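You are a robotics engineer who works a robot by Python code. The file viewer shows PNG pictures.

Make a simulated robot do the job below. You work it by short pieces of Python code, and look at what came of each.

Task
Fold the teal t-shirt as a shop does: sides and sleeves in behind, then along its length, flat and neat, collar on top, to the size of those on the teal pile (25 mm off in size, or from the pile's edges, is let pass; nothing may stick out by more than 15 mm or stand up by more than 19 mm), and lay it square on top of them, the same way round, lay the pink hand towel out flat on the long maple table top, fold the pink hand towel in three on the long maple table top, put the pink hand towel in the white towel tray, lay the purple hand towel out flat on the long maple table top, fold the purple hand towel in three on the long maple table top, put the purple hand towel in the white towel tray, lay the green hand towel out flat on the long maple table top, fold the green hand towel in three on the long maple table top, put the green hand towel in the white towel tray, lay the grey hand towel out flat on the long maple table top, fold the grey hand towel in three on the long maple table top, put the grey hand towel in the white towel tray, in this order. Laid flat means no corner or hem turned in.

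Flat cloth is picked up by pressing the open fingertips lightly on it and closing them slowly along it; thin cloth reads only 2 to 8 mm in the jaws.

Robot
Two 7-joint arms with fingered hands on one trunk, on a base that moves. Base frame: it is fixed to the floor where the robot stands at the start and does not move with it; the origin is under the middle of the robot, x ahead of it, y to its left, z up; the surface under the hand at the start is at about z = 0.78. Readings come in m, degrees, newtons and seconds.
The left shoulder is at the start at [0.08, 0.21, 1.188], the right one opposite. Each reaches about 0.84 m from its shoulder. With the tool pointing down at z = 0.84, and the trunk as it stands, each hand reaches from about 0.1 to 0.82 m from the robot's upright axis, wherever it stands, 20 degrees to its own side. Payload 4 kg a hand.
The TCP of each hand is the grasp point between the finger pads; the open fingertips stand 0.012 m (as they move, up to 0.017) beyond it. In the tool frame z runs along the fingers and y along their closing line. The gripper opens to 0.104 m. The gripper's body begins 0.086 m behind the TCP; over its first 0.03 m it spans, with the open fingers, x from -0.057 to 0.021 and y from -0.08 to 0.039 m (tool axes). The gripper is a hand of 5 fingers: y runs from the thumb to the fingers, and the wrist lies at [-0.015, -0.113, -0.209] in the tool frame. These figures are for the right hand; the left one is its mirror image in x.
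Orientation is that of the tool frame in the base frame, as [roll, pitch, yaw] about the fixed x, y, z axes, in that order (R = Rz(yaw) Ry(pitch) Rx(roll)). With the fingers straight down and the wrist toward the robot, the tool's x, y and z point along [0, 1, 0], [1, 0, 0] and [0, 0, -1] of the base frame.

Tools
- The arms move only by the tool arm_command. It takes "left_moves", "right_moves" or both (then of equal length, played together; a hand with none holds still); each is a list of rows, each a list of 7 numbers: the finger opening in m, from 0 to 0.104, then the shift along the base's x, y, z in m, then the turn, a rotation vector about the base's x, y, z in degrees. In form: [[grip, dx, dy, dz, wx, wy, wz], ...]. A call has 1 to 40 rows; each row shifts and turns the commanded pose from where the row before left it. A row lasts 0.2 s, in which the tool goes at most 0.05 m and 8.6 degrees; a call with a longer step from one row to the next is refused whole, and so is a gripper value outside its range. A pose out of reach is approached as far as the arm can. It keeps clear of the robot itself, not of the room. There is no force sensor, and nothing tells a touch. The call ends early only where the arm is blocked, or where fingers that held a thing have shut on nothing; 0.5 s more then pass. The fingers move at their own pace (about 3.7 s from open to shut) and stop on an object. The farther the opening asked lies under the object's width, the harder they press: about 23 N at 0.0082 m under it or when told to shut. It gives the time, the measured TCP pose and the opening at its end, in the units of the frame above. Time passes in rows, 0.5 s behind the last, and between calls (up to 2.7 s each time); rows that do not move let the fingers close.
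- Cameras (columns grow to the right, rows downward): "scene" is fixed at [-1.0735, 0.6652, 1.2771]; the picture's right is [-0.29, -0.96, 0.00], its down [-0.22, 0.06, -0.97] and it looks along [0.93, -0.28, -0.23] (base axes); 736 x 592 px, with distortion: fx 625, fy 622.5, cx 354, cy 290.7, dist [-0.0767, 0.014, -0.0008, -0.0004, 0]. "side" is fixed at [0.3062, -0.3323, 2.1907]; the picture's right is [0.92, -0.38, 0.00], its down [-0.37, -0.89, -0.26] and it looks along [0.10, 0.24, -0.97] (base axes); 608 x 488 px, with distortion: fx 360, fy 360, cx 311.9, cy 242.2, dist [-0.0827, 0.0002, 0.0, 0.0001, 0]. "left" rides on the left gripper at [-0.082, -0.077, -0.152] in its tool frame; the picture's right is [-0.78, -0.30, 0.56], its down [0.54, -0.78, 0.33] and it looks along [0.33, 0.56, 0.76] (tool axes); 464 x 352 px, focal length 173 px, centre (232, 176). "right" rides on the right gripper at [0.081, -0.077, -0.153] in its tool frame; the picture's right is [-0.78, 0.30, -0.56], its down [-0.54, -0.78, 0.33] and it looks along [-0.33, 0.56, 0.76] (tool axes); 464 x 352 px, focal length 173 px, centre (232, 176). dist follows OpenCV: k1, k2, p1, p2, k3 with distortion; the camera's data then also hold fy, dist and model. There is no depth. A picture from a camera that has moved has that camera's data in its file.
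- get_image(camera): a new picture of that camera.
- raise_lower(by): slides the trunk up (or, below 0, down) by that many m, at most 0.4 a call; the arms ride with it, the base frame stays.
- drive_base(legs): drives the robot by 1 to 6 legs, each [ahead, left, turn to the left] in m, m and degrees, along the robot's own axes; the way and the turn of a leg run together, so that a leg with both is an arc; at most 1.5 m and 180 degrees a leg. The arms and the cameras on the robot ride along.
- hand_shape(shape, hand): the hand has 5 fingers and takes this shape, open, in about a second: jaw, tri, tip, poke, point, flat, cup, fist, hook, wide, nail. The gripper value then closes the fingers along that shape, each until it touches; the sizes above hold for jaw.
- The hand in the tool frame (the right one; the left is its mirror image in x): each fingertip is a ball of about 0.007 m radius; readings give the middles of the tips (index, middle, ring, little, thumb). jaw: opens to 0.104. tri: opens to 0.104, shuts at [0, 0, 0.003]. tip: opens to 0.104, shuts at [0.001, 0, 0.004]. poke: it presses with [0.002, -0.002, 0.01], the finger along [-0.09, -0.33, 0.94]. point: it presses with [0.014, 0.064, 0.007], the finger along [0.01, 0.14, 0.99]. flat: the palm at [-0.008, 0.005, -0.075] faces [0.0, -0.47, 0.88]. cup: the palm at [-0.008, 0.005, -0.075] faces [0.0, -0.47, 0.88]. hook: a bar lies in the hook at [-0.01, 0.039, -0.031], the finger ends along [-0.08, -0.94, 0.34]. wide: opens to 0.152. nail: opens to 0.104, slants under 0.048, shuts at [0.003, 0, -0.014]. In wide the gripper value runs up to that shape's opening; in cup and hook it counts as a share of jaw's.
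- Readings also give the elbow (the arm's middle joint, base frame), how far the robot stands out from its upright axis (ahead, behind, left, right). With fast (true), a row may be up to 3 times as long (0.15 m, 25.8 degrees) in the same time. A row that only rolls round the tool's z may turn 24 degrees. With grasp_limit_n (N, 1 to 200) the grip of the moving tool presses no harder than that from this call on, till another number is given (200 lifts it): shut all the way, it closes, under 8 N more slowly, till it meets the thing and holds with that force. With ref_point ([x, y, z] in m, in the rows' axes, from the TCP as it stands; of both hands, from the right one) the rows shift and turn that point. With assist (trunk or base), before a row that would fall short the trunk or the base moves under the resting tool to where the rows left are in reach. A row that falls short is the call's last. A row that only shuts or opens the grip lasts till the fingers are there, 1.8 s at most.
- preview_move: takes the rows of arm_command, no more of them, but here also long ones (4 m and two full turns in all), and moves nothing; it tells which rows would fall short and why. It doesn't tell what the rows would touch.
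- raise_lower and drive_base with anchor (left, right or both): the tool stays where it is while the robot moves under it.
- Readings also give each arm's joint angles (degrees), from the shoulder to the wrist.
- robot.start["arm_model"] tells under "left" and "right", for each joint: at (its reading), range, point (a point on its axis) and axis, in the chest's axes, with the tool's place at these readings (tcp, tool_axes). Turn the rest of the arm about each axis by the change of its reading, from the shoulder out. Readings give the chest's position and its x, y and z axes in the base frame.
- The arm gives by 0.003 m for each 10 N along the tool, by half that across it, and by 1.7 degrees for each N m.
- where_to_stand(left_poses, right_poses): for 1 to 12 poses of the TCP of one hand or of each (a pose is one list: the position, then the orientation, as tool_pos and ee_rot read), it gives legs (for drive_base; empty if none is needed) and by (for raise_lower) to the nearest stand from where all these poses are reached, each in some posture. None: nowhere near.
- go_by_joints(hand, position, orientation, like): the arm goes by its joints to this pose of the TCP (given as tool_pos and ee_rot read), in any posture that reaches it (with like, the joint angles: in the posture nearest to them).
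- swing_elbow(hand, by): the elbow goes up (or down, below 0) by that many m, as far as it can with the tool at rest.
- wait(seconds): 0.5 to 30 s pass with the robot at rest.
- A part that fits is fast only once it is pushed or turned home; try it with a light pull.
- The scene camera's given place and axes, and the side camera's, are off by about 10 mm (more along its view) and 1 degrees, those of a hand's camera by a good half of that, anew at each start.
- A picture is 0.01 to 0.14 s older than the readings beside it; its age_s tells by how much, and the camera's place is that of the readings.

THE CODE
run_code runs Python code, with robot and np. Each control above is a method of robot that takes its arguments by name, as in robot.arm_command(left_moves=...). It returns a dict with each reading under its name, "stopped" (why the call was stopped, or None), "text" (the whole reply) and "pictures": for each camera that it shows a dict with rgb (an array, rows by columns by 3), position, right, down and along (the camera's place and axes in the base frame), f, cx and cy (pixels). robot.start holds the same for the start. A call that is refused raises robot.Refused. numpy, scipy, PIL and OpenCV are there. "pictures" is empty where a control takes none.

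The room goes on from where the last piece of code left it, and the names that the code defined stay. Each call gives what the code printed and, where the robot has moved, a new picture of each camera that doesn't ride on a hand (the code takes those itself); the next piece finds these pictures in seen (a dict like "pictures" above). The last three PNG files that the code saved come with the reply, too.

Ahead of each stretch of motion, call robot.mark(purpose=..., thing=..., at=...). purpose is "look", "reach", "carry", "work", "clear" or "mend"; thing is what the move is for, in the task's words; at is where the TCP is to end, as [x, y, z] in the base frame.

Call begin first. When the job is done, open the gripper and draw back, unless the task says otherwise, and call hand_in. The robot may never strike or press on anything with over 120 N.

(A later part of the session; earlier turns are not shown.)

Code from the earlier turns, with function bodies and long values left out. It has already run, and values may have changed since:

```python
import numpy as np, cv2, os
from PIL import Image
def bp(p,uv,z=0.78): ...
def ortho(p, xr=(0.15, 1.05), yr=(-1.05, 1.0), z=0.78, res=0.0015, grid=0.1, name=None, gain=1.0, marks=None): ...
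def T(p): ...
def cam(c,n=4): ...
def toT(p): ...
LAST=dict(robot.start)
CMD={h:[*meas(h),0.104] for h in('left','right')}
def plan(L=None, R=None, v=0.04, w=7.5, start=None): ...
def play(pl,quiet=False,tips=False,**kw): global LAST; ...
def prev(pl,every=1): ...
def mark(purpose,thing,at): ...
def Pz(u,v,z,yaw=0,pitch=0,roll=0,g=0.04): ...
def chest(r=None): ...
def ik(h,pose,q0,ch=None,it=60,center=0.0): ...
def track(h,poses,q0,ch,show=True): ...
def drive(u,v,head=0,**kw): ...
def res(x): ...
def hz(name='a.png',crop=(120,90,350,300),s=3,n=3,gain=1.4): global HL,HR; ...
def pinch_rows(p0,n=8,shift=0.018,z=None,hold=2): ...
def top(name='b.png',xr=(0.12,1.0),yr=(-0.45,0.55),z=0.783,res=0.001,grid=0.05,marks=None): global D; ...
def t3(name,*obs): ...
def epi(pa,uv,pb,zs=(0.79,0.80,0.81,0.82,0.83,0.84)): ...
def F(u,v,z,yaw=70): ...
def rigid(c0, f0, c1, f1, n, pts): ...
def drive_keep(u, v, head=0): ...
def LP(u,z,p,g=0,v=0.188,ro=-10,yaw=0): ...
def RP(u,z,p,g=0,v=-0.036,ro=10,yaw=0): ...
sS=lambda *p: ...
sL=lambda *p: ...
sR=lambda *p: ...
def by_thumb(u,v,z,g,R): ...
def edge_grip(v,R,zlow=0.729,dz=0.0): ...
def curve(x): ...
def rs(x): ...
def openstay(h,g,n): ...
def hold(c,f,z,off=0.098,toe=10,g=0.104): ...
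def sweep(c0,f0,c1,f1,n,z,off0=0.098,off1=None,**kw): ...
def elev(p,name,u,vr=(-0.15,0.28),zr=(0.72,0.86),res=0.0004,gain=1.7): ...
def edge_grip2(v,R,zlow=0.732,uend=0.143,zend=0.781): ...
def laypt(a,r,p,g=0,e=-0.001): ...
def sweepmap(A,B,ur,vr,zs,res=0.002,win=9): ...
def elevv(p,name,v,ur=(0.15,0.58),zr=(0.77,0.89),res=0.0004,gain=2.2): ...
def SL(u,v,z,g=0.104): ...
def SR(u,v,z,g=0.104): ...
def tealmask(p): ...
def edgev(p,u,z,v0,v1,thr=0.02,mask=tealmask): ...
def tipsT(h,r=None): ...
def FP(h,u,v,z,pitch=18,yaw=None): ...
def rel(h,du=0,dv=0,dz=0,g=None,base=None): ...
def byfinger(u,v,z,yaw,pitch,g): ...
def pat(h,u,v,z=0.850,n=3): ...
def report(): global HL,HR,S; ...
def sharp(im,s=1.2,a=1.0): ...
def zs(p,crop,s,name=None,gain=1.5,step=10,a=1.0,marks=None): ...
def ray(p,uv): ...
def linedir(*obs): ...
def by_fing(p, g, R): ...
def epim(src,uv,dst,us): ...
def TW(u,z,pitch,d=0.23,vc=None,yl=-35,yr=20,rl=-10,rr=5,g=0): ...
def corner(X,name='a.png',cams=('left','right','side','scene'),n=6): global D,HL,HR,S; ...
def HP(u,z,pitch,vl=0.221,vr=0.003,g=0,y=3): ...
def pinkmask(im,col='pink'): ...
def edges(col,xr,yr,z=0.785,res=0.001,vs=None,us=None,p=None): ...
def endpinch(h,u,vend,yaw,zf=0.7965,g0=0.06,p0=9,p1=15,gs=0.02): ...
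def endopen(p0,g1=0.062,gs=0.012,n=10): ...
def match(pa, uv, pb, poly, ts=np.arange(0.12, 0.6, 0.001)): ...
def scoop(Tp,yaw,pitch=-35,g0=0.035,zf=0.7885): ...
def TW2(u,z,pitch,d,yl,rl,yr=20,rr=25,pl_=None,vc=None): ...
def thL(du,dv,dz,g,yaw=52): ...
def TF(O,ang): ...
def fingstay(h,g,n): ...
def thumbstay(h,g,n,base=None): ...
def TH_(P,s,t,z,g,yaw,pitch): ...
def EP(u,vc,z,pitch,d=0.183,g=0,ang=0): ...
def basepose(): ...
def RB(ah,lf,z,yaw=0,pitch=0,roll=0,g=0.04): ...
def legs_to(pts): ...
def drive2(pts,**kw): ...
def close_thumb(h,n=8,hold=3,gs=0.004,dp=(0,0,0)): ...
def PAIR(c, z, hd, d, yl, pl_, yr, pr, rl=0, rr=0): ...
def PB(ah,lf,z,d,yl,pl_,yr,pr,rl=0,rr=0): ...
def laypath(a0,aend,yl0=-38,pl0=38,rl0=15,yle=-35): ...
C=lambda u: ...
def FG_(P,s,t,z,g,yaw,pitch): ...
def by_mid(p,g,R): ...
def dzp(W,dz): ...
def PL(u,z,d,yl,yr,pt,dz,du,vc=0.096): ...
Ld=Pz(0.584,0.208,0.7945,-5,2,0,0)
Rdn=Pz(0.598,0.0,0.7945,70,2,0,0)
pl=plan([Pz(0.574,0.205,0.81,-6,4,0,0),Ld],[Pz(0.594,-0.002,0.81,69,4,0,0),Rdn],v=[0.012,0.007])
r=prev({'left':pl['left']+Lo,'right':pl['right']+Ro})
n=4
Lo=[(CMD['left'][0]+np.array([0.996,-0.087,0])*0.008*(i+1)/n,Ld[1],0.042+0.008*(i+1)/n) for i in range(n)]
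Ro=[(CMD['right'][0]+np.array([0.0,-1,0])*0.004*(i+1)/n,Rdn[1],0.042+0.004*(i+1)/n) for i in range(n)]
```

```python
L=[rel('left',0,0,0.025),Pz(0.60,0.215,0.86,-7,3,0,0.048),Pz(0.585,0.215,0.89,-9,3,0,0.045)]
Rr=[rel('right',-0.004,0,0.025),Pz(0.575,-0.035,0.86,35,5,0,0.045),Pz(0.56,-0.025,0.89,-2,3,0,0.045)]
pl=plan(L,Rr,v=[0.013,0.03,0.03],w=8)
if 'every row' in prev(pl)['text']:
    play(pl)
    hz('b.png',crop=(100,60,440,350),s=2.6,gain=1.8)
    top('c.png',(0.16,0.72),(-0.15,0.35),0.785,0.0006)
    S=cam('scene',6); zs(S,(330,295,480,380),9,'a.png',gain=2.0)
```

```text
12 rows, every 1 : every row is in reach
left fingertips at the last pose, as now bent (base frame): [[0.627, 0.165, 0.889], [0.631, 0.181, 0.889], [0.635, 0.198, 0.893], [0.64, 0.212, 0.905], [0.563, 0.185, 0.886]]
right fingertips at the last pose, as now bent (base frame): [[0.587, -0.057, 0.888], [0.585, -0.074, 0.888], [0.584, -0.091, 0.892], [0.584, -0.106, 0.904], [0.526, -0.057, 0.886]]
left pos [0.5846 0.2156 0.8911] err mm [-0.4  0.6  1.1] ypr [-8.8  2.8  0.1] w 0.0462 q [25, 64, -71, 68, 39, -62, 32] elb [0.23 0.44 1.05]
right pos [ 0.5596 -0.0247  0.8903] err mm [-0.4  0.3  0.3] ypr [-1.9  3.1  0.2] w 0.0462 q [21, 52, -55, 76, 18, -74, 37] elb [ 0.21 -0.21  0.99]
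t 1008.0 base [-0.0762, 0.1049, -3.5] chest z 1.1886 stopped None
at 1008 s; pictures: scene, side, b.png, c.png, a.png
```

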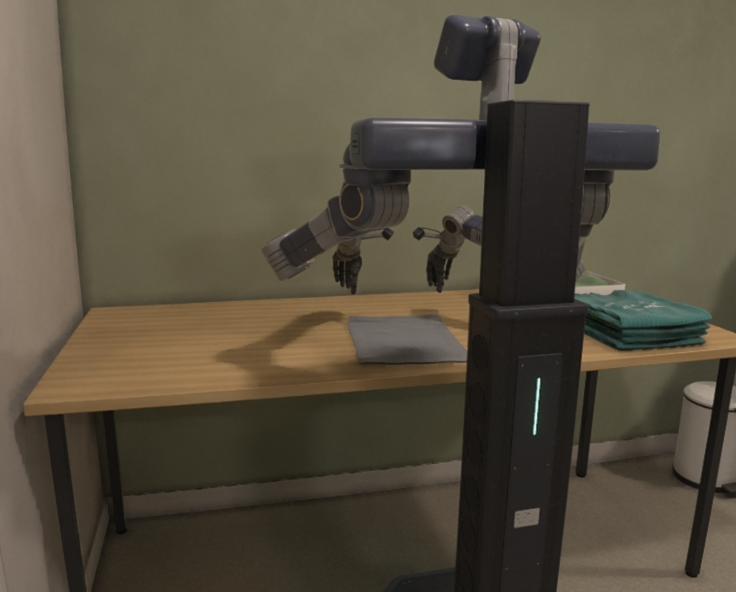

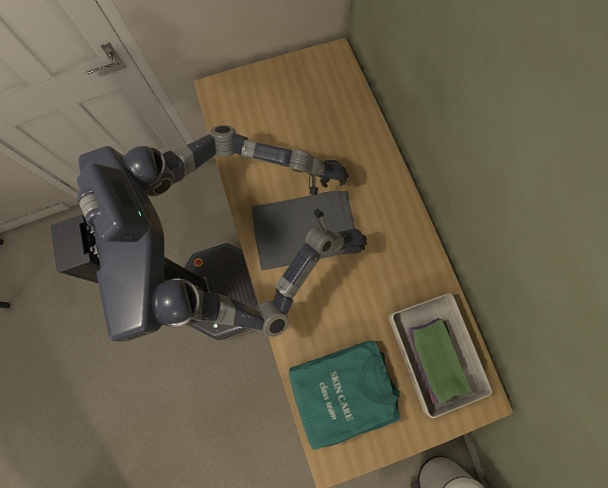

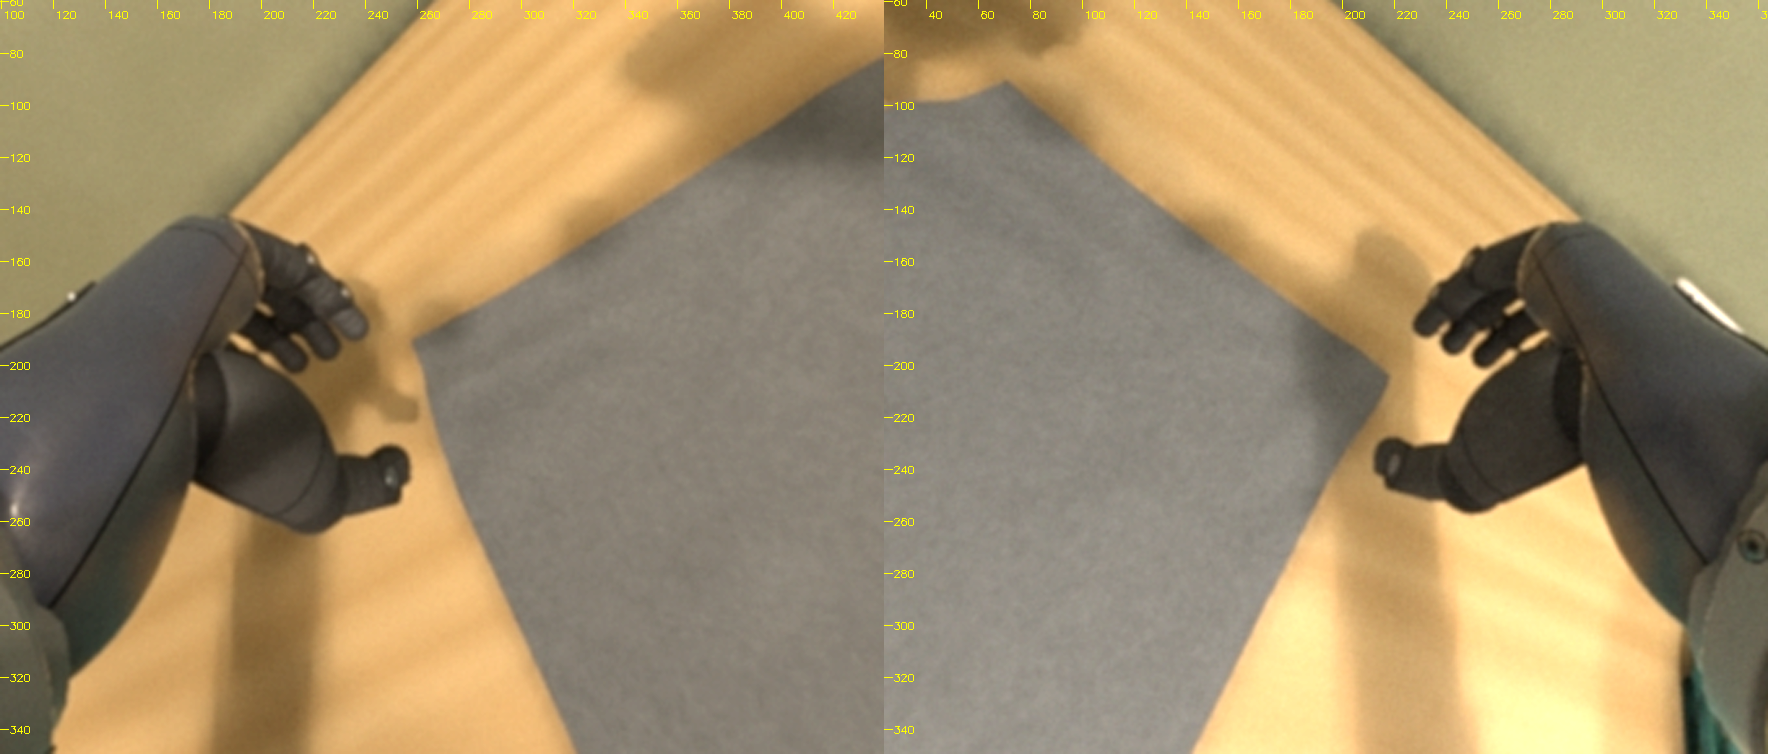

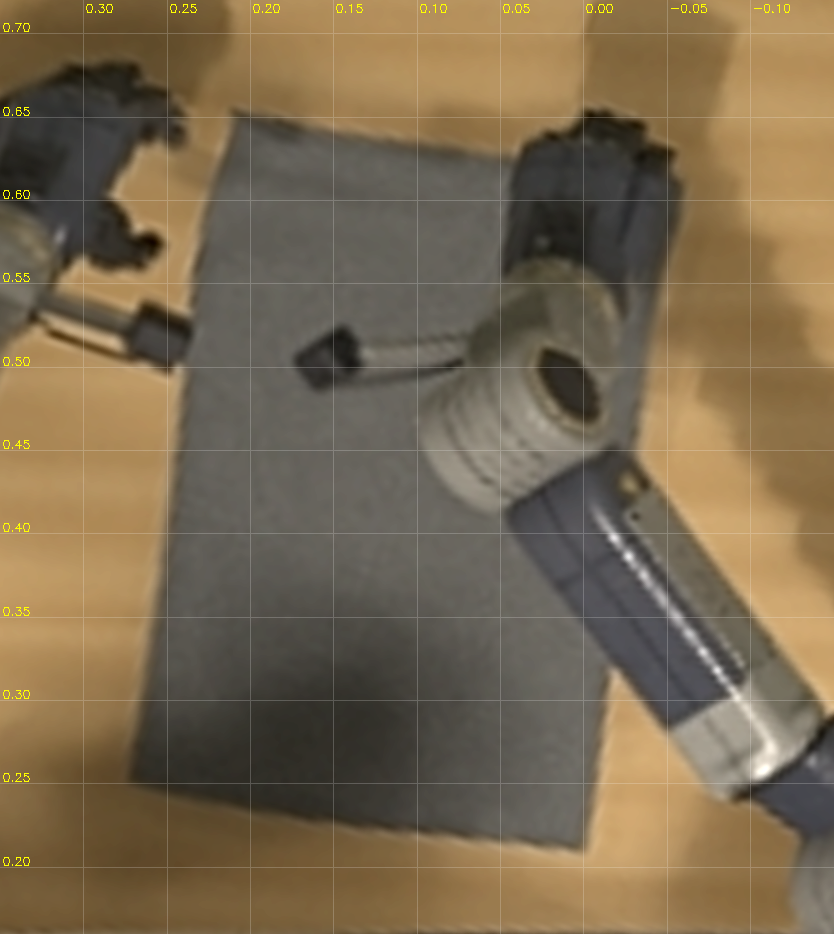

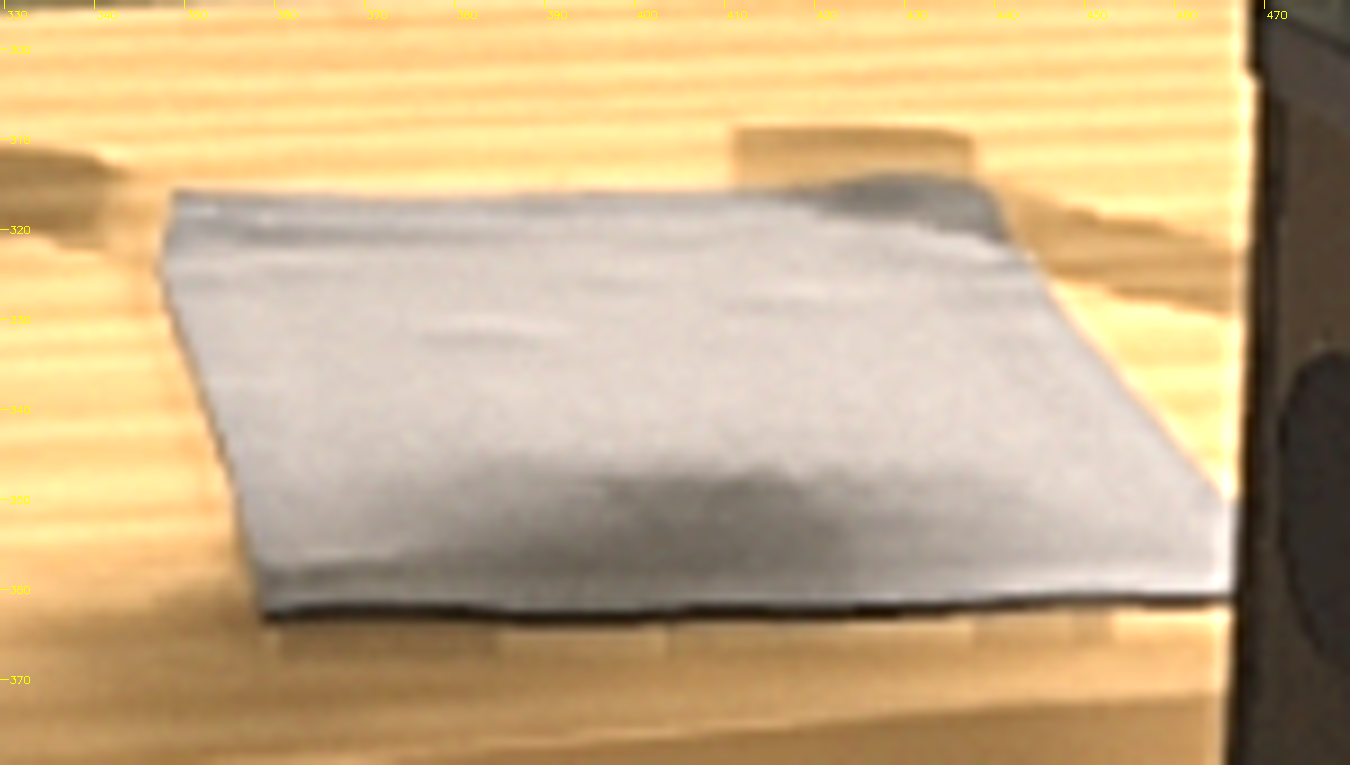

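```python
D=cam('side',12);S=cam('scene',12);HL=cam('left',6);HR=cam('right',6)
FL=t3('FL',(HL,(258,190.5)),(HR,(71,90.5)))
print('FL',T(bp(HL,(258,190.5),0.783)),'FR',T(bp(HR,(218,204),0.783)))
t3('NL',(S,(358.5,362)),(D,(252.7,206.3)))
a=ortho(toT(D),(0.17,0.32),(-0.05,0.32),z=0.783,res=0.0003,grid=0.02,gain=2.0)
b=ortho(toT(S),(0.17,0.32),(-0.05,0.32),z=0.783,res=0.0003,grid=0.02,gain=2.0)
Image.fromarray(np.vstack([a,b])).save('a.png')
a=ortho(toT(HL),(0.50,0.68),(-0.10,0.27),z=0.783,res=0.0003,grid=0.02,gain=2.0)
b=ortho(toT(HR),(0.50,0.68),(-0.10,0.27),z=0.783,res=0.0003,grid=0.02,gain=2.0)
Image.fromarray(np.vstack([a,b])).save('b.png')
zs(S,(345,345,470,375),14,'c.png',gain=1.6,a=0.5);
```

```text
FL [0.657 0.213 0.777] [[-0.1, -0.2], [-0.2, 0.2]]
FL [[0.65283424 0.21161413 0.783     ]] FR [[ 0.61040399 -0.056493    0.783     ]]
NL [0.255 0.274 0.779] [[0.7, 0.3], [0.0, -0.4]]
at 1008 s; pictures: a.png, b.png, c.png
```

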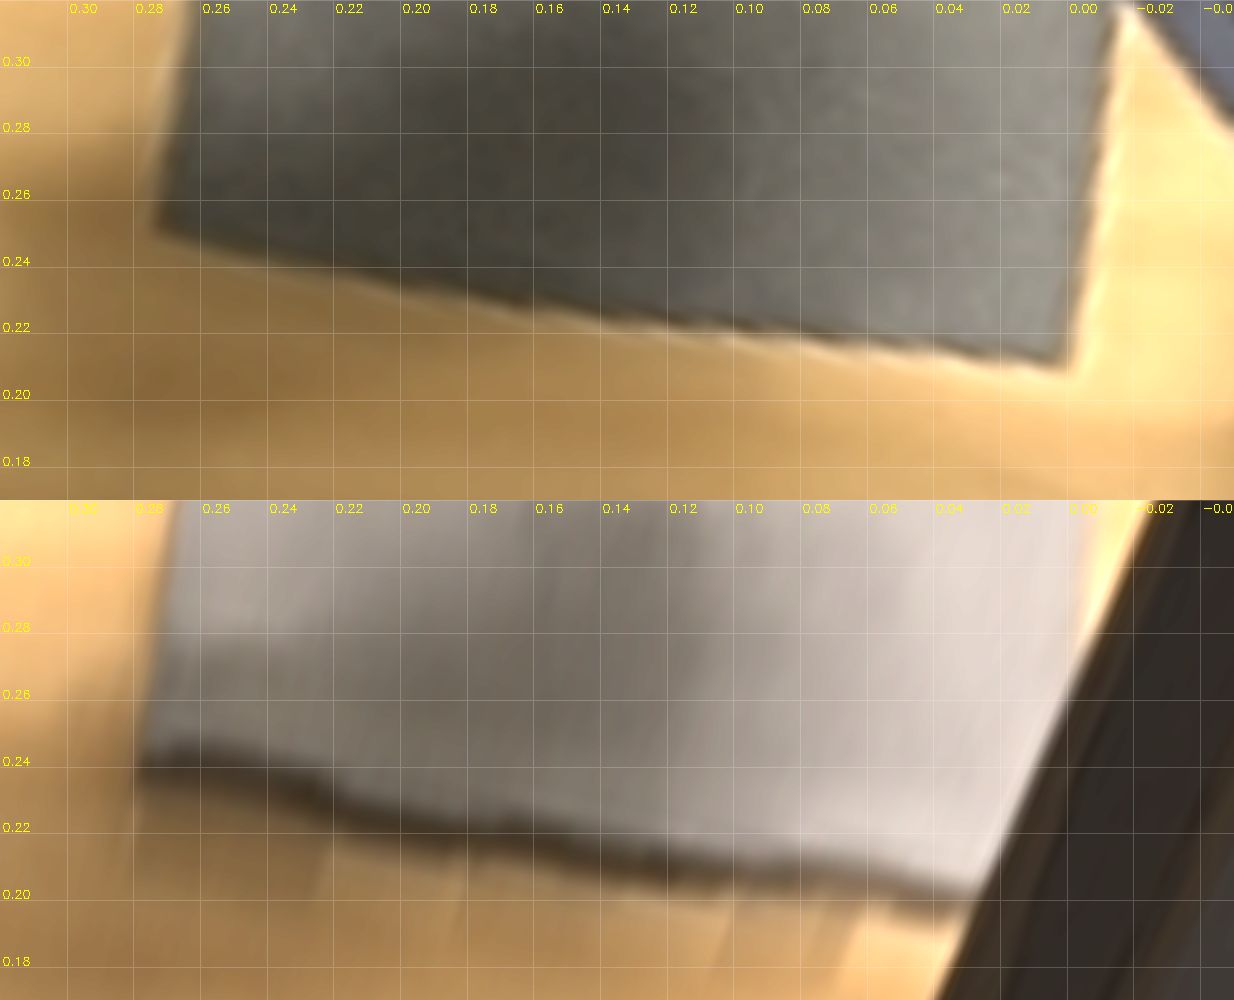

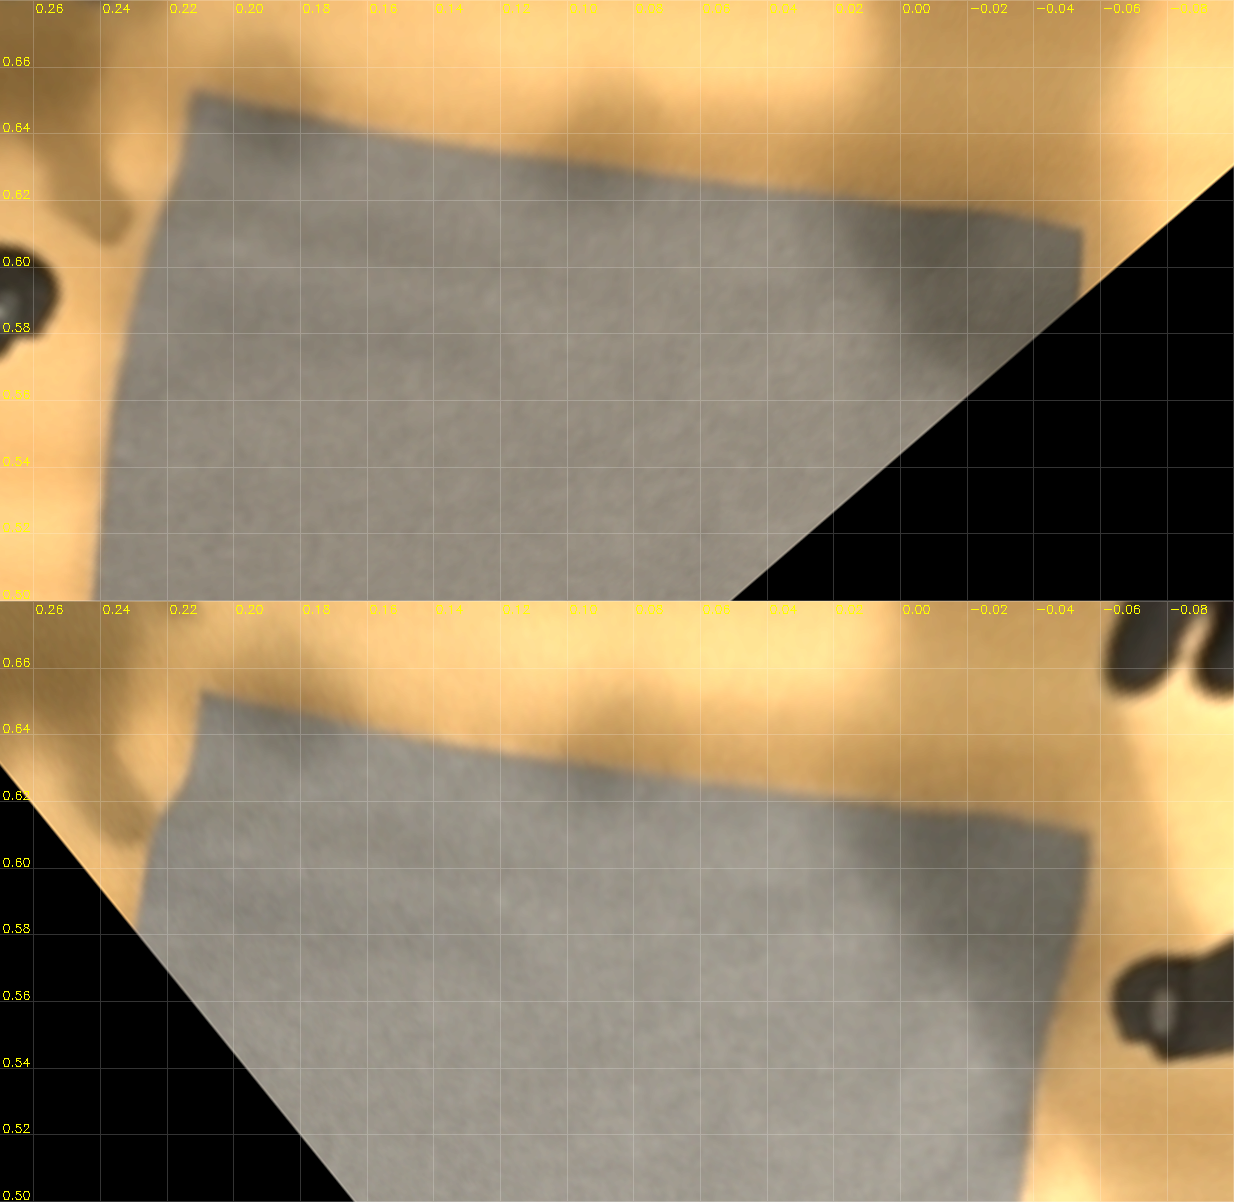

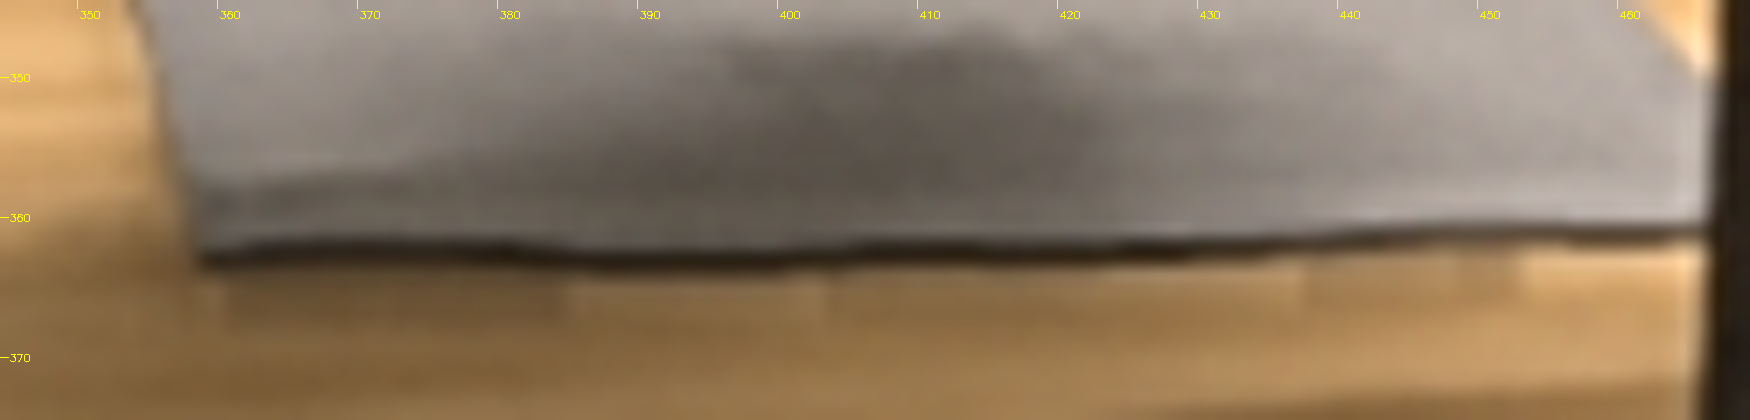

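```python
q=toT(S)
def onu(uv,u):
    d=ray(q,uv)[0]; p=np.array(q['position']); return p+d*(u-p[0])/d[0]
for nm,uv,u in[('hang1 BL',(235,319),0.505),('hang2 BL',(392,359),0.105),('hang2 BR',(498,353),0.125),('hang2 TR',(502,179),0.111),('edge BL',(376,453.5),0.148),('edge BR',(480,447),0.165),('edge mid',(430,453),0.15),('edge top',(430,370),0.157)]:
    print(nm,onu(uv,u).round(3))
```

```text
hang1 BL [0.505 0.55  0.833]
hang2 BL [0.105 0.238 0.837]
hang2 BR [ 0.125 -0.016  0.824]
hang2 TR [0.111 0.004 1.213]
edge BL [0.148 0.259 0.595]
edge BR [ 0.165 -0.005  0.572]
edge mid [0.15  0.128 0.58 ]
edge top [0.157 0.133 0.784]
at 1008 s; pictures: none, as the robot has not moved
```

```python
PF,stF=TF((0.2245,0.136),-8.2)
for X in[(0.653,0.2116),(0.6104,-0.0565),(0.25,0.273),(0.209,-0.002),(0.629,0.078)]: print(stF(np.array(X)).round(4))
mark('reach','grey hand towel',PF(0.376,0.111,0.7925)[0])
L=[PF(0.372,0.111,0.835,-2,3,0.045),PF(0.378,0.110,0.807,-2,3,0.045)]
R=[PF(0.372,-0.111,0.835,2,3,0.045),PF(0.377,-0.110,0.807,2,3,0.045)]
pl=plan(L,R,v=[0.025,0.015]); r=prev(pl)
if 'every row' in r['text']:
    play(pl,tips=True)
    hz('a.png',crop=(170,130,330,290),s=5,gain=1.8)
    for h in('left','right'): print(stF(tipsT(h)).round(4).tolist())
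```

```text
[0.4133 0.1359]
[ 0.4094 -0.1355]
[0.0057 0.1392]
[ 0.0043 -0.1388]
[4.086e-01 3.000e-04]
5 rows, every 1 : every row is in reach
left fingertips at the last pose, as now bent (base frame): [[0.653, 0.139, 0.806], [0.657, 0.155, 0.806], [0.66, 0.171, 0.81], [0.666, 0.186, 0.822], [0.595, 0.159, 0.803]]
right fingertips at the last pose, as now bent (base frame): [[0.609, -0.062, 0.805], [0.606, -0.079, 0.805], [0.604, -0.096, 0.809], [0.603, -0.111, 0.821], [0.548, -0.058, 0.803]]
left pos [0.614  0.1914 0.8079] err mm [-0.3  0.4  0.9] ypr [-10.1   2.9   0. ] w 0.0462 q [16, 61, -72, 50, 38, -47, 29] elb [0.24 0.4  1.04]
   tips [[-0.0059, 0.0301, 0.0049], [0.0111, 0.0281, 0.0042], [0.0264, 0.0298, -0.0008], [0.0431, 0.032, -0.0123], [-0.0002, -0.0311, 0.0029]] low z [0.7975 0.7981 0.8032 0.8148 0.7964]
right pos [ 0.5813 -0.0265  0.8072] err mm [-0.6  0.1  0.2] ypr [-6.4  2.8  0. ] w 0.0462 q [17, 48, -57, 62, 13, -62, 43] elb [ 0.2  -0.19  0.98]
   tips [[0.0062, 0.0298, 0.0042], [-0.0111, 0.0301, 0.0034], [-0.0285, 0.0317, -0.0003], [-0.0425, 0.0328, -0.0127], [0.0005, -0.0306, 0.0038]] low z [0.7975 0.7983 0.802  0.8145 0.7949]
t 1009.6 base [-0.0761, 0.1049, -3.5] chest z 1.1881 stopped None
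[[0.4078, 0.1035], [0.4063, 0.1205], [0.4082, 0.1358], [0.4104, 0.1524], [0.3468, 0.1112]]
[[0.4061, -0.1028], [0.4069, -0.1201], [0.4089, -0.1375], [0.4098, -0.1514], [0.346, -0.1105]]
at 1010 s; pictures: scene, side, a.png
```

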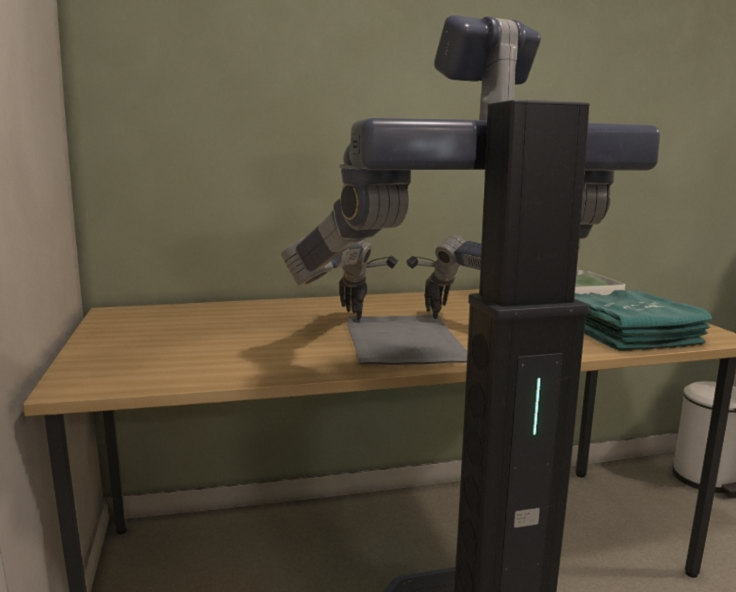

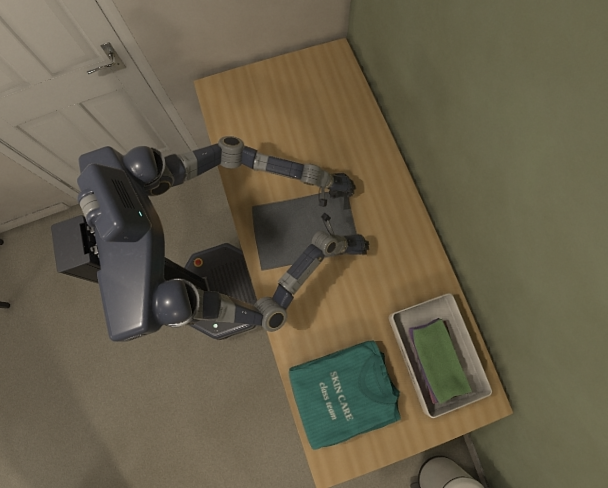

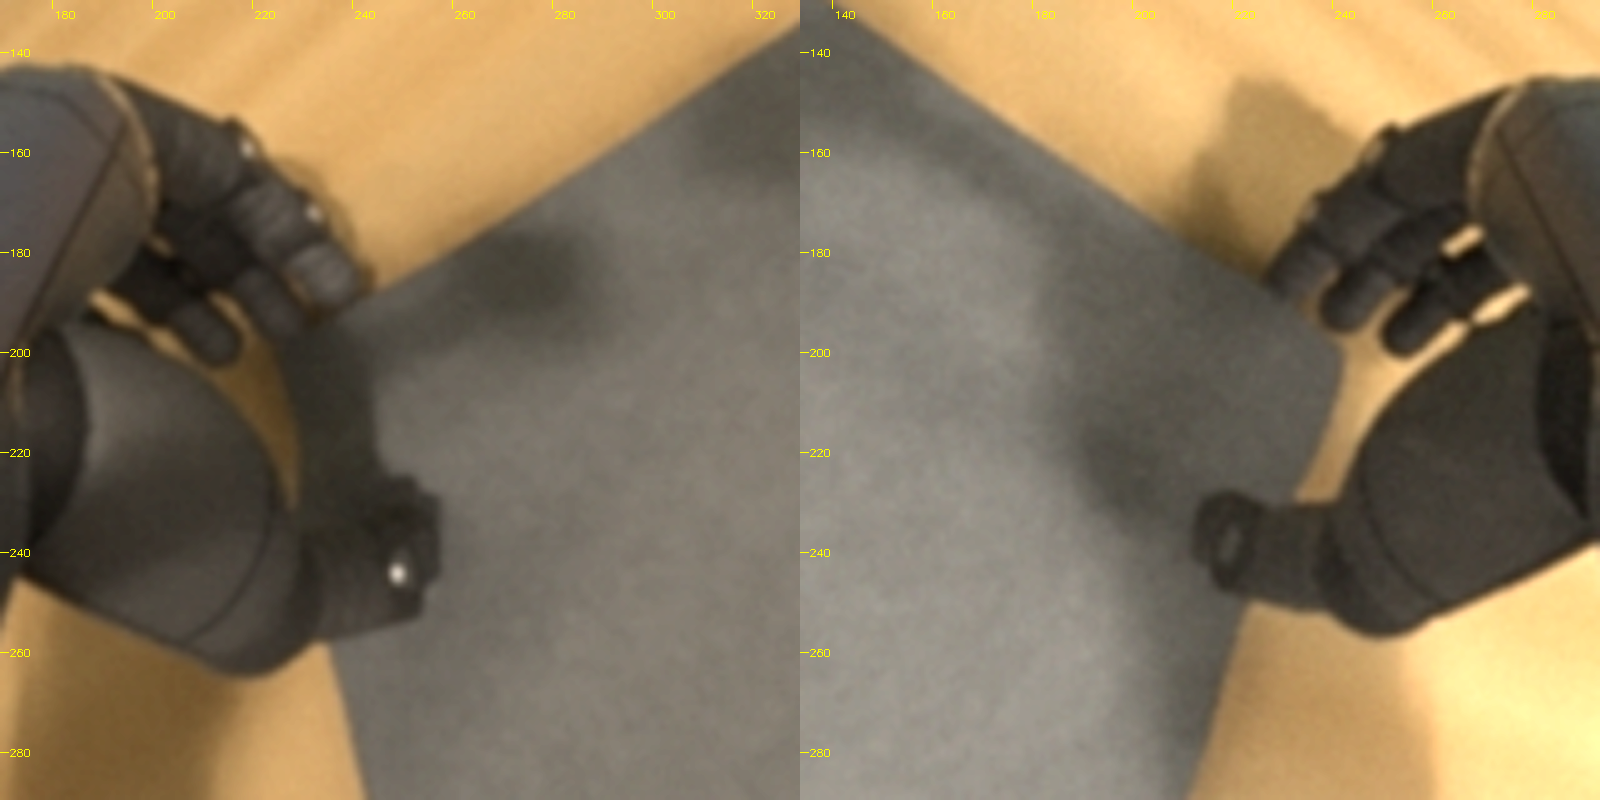

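```python
eL=stF(T(bp(HL,(244,188.5),0.781))[0]); eR=stF(T(bp(HR,(224,184.5),0.781))[0]); print(eL,eR)
mark('work','grey hand towel',PF(0.197,0.11,0.808)[0])
PL_=PF(eL[0]-0.035,0.110,0.7925,-2,3,0.045); PR_=PF(eR[0]-0.035,-0.110,0.7923,2,3,0.045)
L=[PL_]+pinch_rows(PL_,n=9,shift=-0.015,hold=3); R=[PR_]+pinch_rows(PR_,n=9,shift=-0.015,hold=3)
play(plan(L,R,v=0.008),tips=True)
hz('a.png',crop=(170,130,330,290),s=4,gain=1.8)
print(stF(CMD['left'][0]),stF(CMD['right'][0]))
if min(LAST['left_gripper_width'],LAST['right_gripper_width'])>0.002:
    sl=stF(CMD['left'][0])[0]; sr=stF(CMD['right'][0])[0]
    L=[PF(sl-0.004,0.1105,0.815,-2,4),PF(sl-0.012,0.1105,0.833,-2,7)];R=[PF(sr-0.004,-0.1095,0.815,2,4),PF(sr-0.012,-0.1095,0.833,2,7)]
    play(plan(L,R,v=0.009),tips=True)
    hz('b.png',crop=(170,130,330,290),s=4,gain=1.8)
```

```text
[0.41209715 0.10554767] [ 0.41352696 -0.10257108]
left pos [0.5988 0.1945 0.7953] err mm [0.1 0.7 2.8] ypr [-10.   3.   0.] w 0.0073 q [18, 58, -73, 53, 35, -47, 31] elb [0.23 0.4  1.02]
   tips [[-0.0048, 0.0137, 0.0047], [0.0103, 0.0118, 0.0038], [0.0278, 0.0074, 0.0006], [0.0427, 0.0086, -0.0118], [-0.0021, -0.0026, 0.0002]] low z [0.7843 0.7851 0.7881 0.8005 0.788 ]
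right pos [ 0.5681 -0.0249  0.7942] err mm [-0.5  0.4  1.9] ypr [-6.4  3.   0. ] w 0.007 q [18, 46, -57, 64, 10, -62, 44] elb [ 0.19 -0.19  0.97]
   tips [[0.0069, 0.0147, 0.0049], [-0.0107, 0.0112, 0.0047], [-0.0279, 0.0064, 0.0004], [-0.0418, 0.0088, -0.0119], [0.0031, -0.0012, -0.0004]] low z [0.7831 0.7831 0.7871 0.7995 0.7875]
t 1012.8 base [-0.0762, 0.1049, -3.5] chest z 1.1881 stopped None
[0.36210629 0.11052349] [ 0.36353609 -0.11052349]
left pos [0.5867 0.1959 0.8339] err mm [-0.1  0.5  0.9] ypr [-10.1   6.9  -0. ] w 0.0066 q [24, 58, -75, 65, 31, -51, 36] elb [0.22 0.43 1.02]
   tips [[-0.0046, 0.0142, 0.004], [0.0117, 0.011, 0.0039], [0.0278, 0.007, 0.0017], [0.0427, 0.0061, -0.0115], [-0.0017, -0.0028, -0.0009]] low z [0.8246 0.8243 0.8261 0.839  0.8275]
right pos [ 0.5565 -0.023   0.8333] err mm [-0.4 -0.5  0.3] ypr [-6.2  6.9 -0.1] w 0.0059 q [21, 44, -58, 75, 6, -66, 45] elb [ 0.18 -0.2   0.96]
   tips [[0.0078, 0.0155, 0.0047], [-0.0103, 0.01, 0.0036], [-0.0272, 0.0056, 0.0003], [-0.0416, 0.0072, -0.0124], [0.0038, -0.001, -0.0014]] low z [0.8235 0.8239 0.8267 0.8395 0.8276]
t 1014.6 base [-0.0762, 0.1049, -3.5] chest z 1.1885 stopped None
at 1015 s; pictures: scene, side, a.png, b.png
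```

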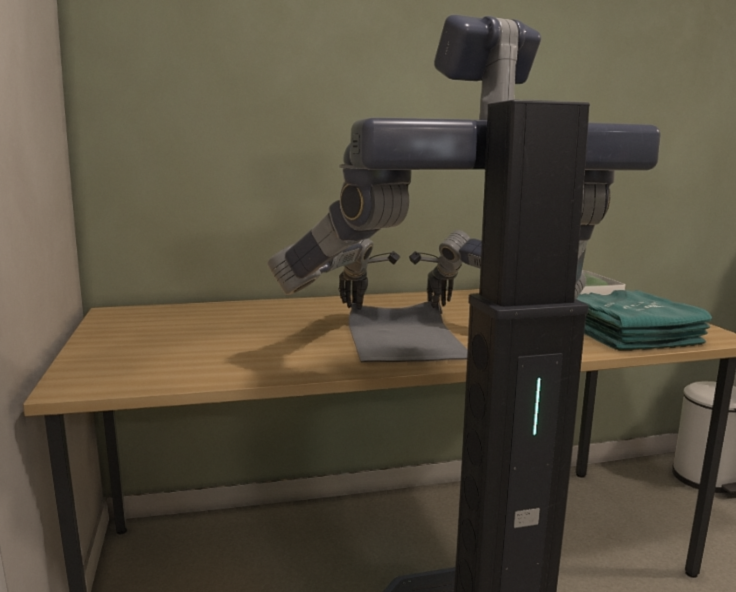

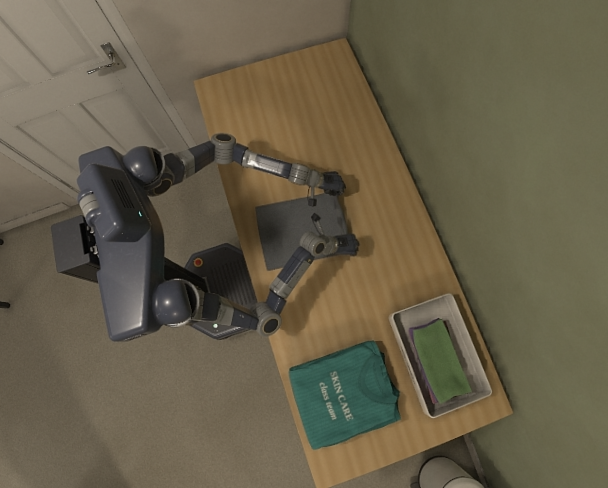

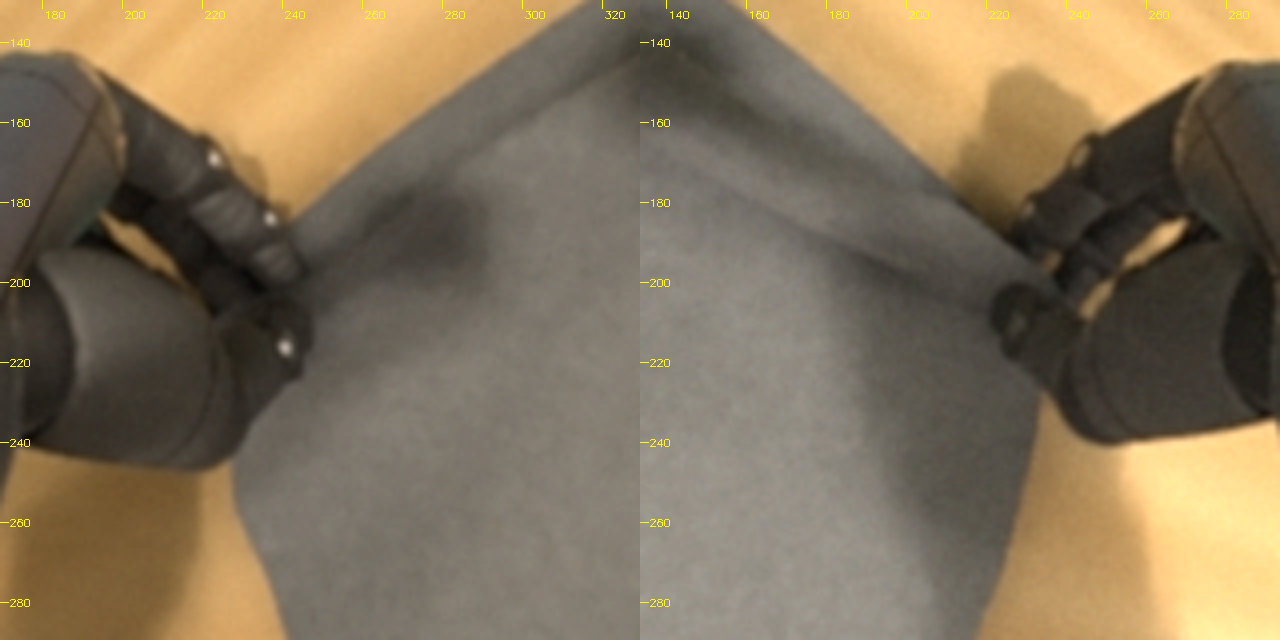

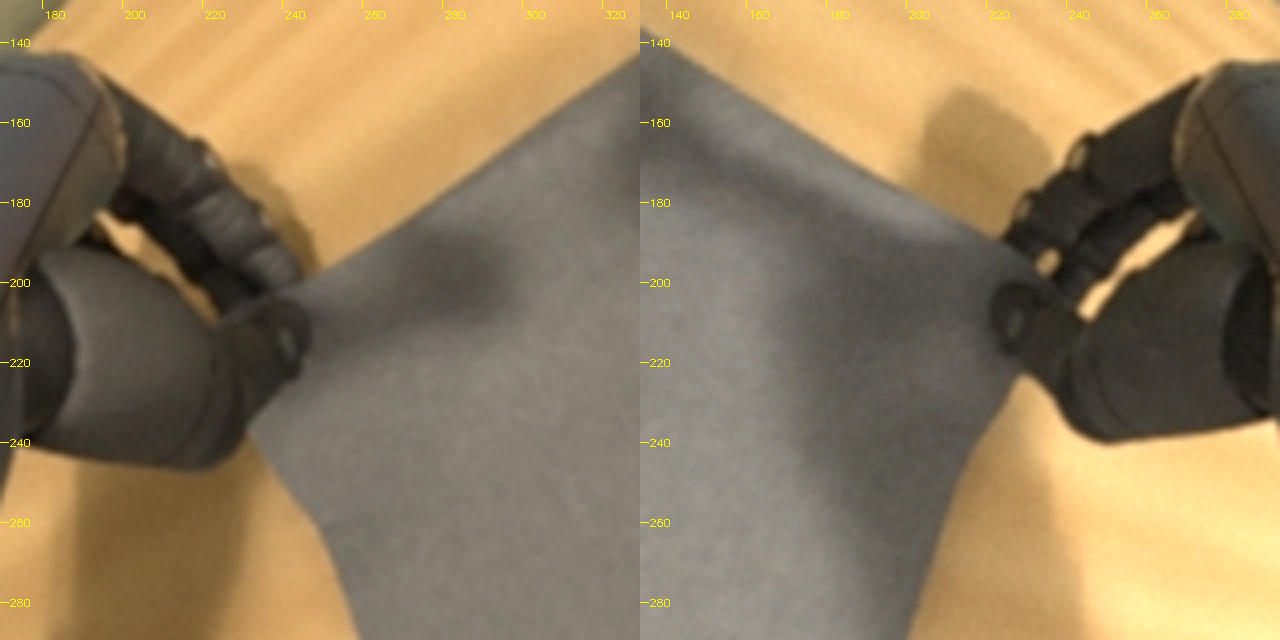

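```python
D=cam('side',8)
ortho(toT(D),(0.19,0.45),(-0.06,0.32),z=0.783,res=0.0003,grid=0.02,gain=2.0,name='a.png');
```

```text
at 1015 s; pictures: a.png
```

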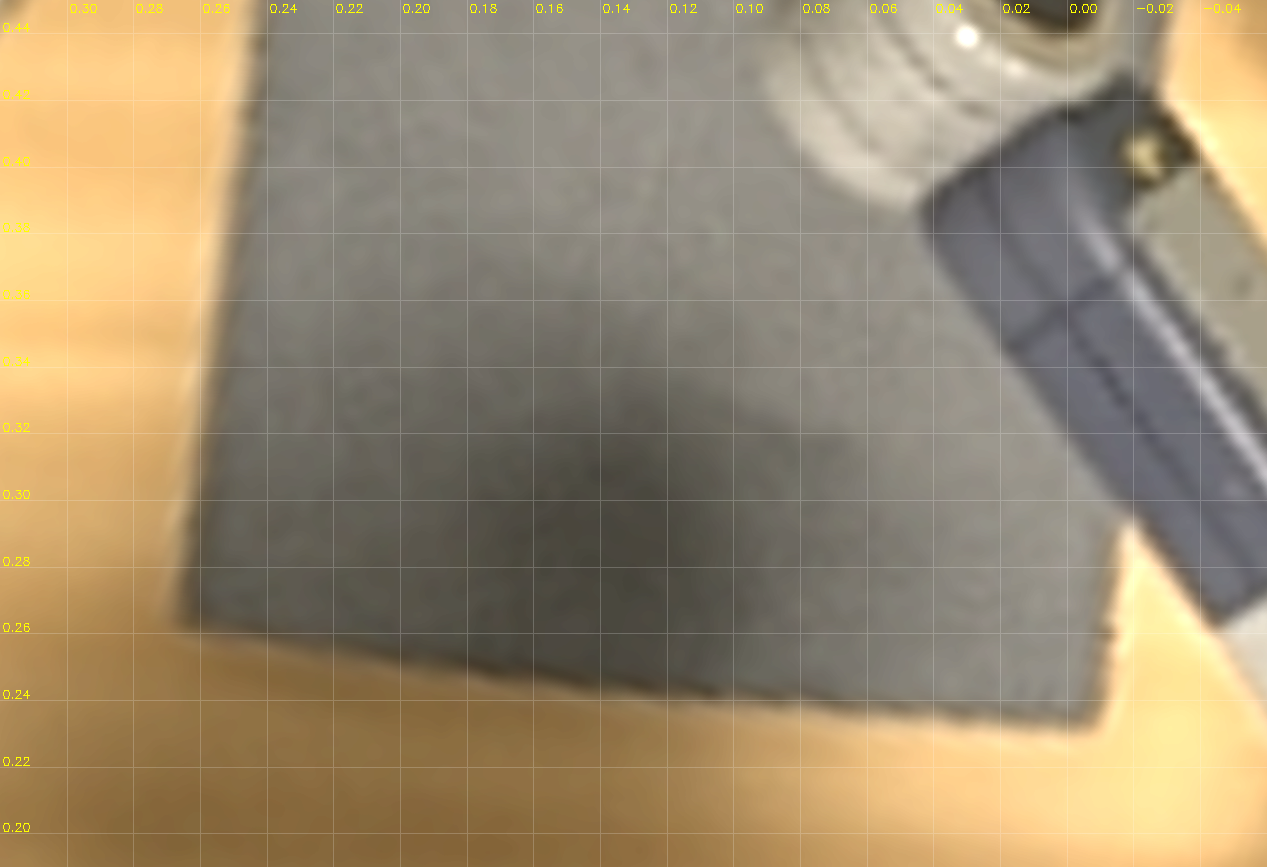

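```python
PF,stF=TF((0.244,0.1285),-6.6)
print(stF(CMD['left'][0]),stF(CMD['right'][0]))
L=[];R=[]
for s,z,pt in[(0.311,0.85,12),(0.275,0.858,19),(0.239,0.85,25),(0.213,0.83,29),(0.199,0.808,30)]:
    L.append(PF(s,0.1095,z,-2,pt)); R.append(PF(s,-0.1105,z,2,pt))
pl=plan(L,R,v=0.012); r=prev(pl)
for h in pl:
    w,qs=track(h,pl[h],LAST[h+'_joint angles'],chest(),show=False); print(h,round(w),np.round(qs[-1]),ik(h,pl[h][-1],qs[-1],chest(),it=1)[2][3].round(2))
if 'every row' in r['text']:
    play(pl,tips=True)
    hz('a.png',crop=(150,100,350,300),s=3.3,gain=1.8)
    top('b.png',xr=(0.18,0.7),yr=(-0.12,0.33),res=0.0006)
    S=cam('scene',4); Image.fromarray(zs(S,(335,295,485,380),8,gain=1.8)).save('c.png')
```

```text
[0.33282233 0.1058904 ] [ 0.32810882 -0.11406375]
17 rows, every 1 : every row is in reach
left fingertips at the last pose, as now bent (base frame): [[0.48, 0.178, 0.813], [0.48, 0.194, 0.811], [0.478, 0.211, 0.811], [0.475, 0.227, 0.823], [0.464, 0.185, 0.808]]
right fingertips at the last pose, as now bent (base frame): [[0.443, -0.025, 0.812], [0.436, -0.043, 0.81], [0.427, -0.059, 0.811], [0.421, -0.073, 0.822], [0.426, -0.027, 0.809]]
left 28 [  78.   22. -110.   98.  -23.  -33.   49.] [0.01 0.43 0.91]
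right 46 [ 44. -13. -59.  99. -46. -32.  39.] [-0.06 -0.07  0.9 ]
left pos [0.4542 0.2148 0.8091] err mm [-0.   0.4  1.1] ypr [-8.7 29.9 -0.2] w 0.0063 q [77, 23, -109, 98, -23, -33, 50] elb [0.01 0.43 0.92]
   tips [[-0.0028, 0.0139, 0.0055], [0.0117, 0.011, 0.0039], [0.0278, 0.007, 0.0017], [0.0427, 0.0061, -0.0115], [-0.0011, -0.0023, 0.0]] low z [0.8043 0.8042 0.804  0.815  0.801 ]
right pos [ 0.4287 -0.0033  0.8081] err mm [-0.3  0.8  0.1] ypr [-4.5 29.6 -0.2] w 0.0056 q [54, -17, -64, 100, -43, -29, 30] elb [-0.07 -0.05  0.9 ]
   tips [[0.0063, 0.0144, 0.0055], [-0.0117, 0.0087, 0.0039], [-0.0276, 0.0047, -0.0002], [-0.0416, 0.0062, -0.0116], [0.003, 0.0, -0.0008]] low z [0.8034 0.802  0.8037 0.8144 0.8018]
t 1018.6 base [-0.0761, 0.1049, -3.5] chest z 1.1884 stopped None
at 1019 s; pictures: scene, side, a.png, b.png, c.png
```

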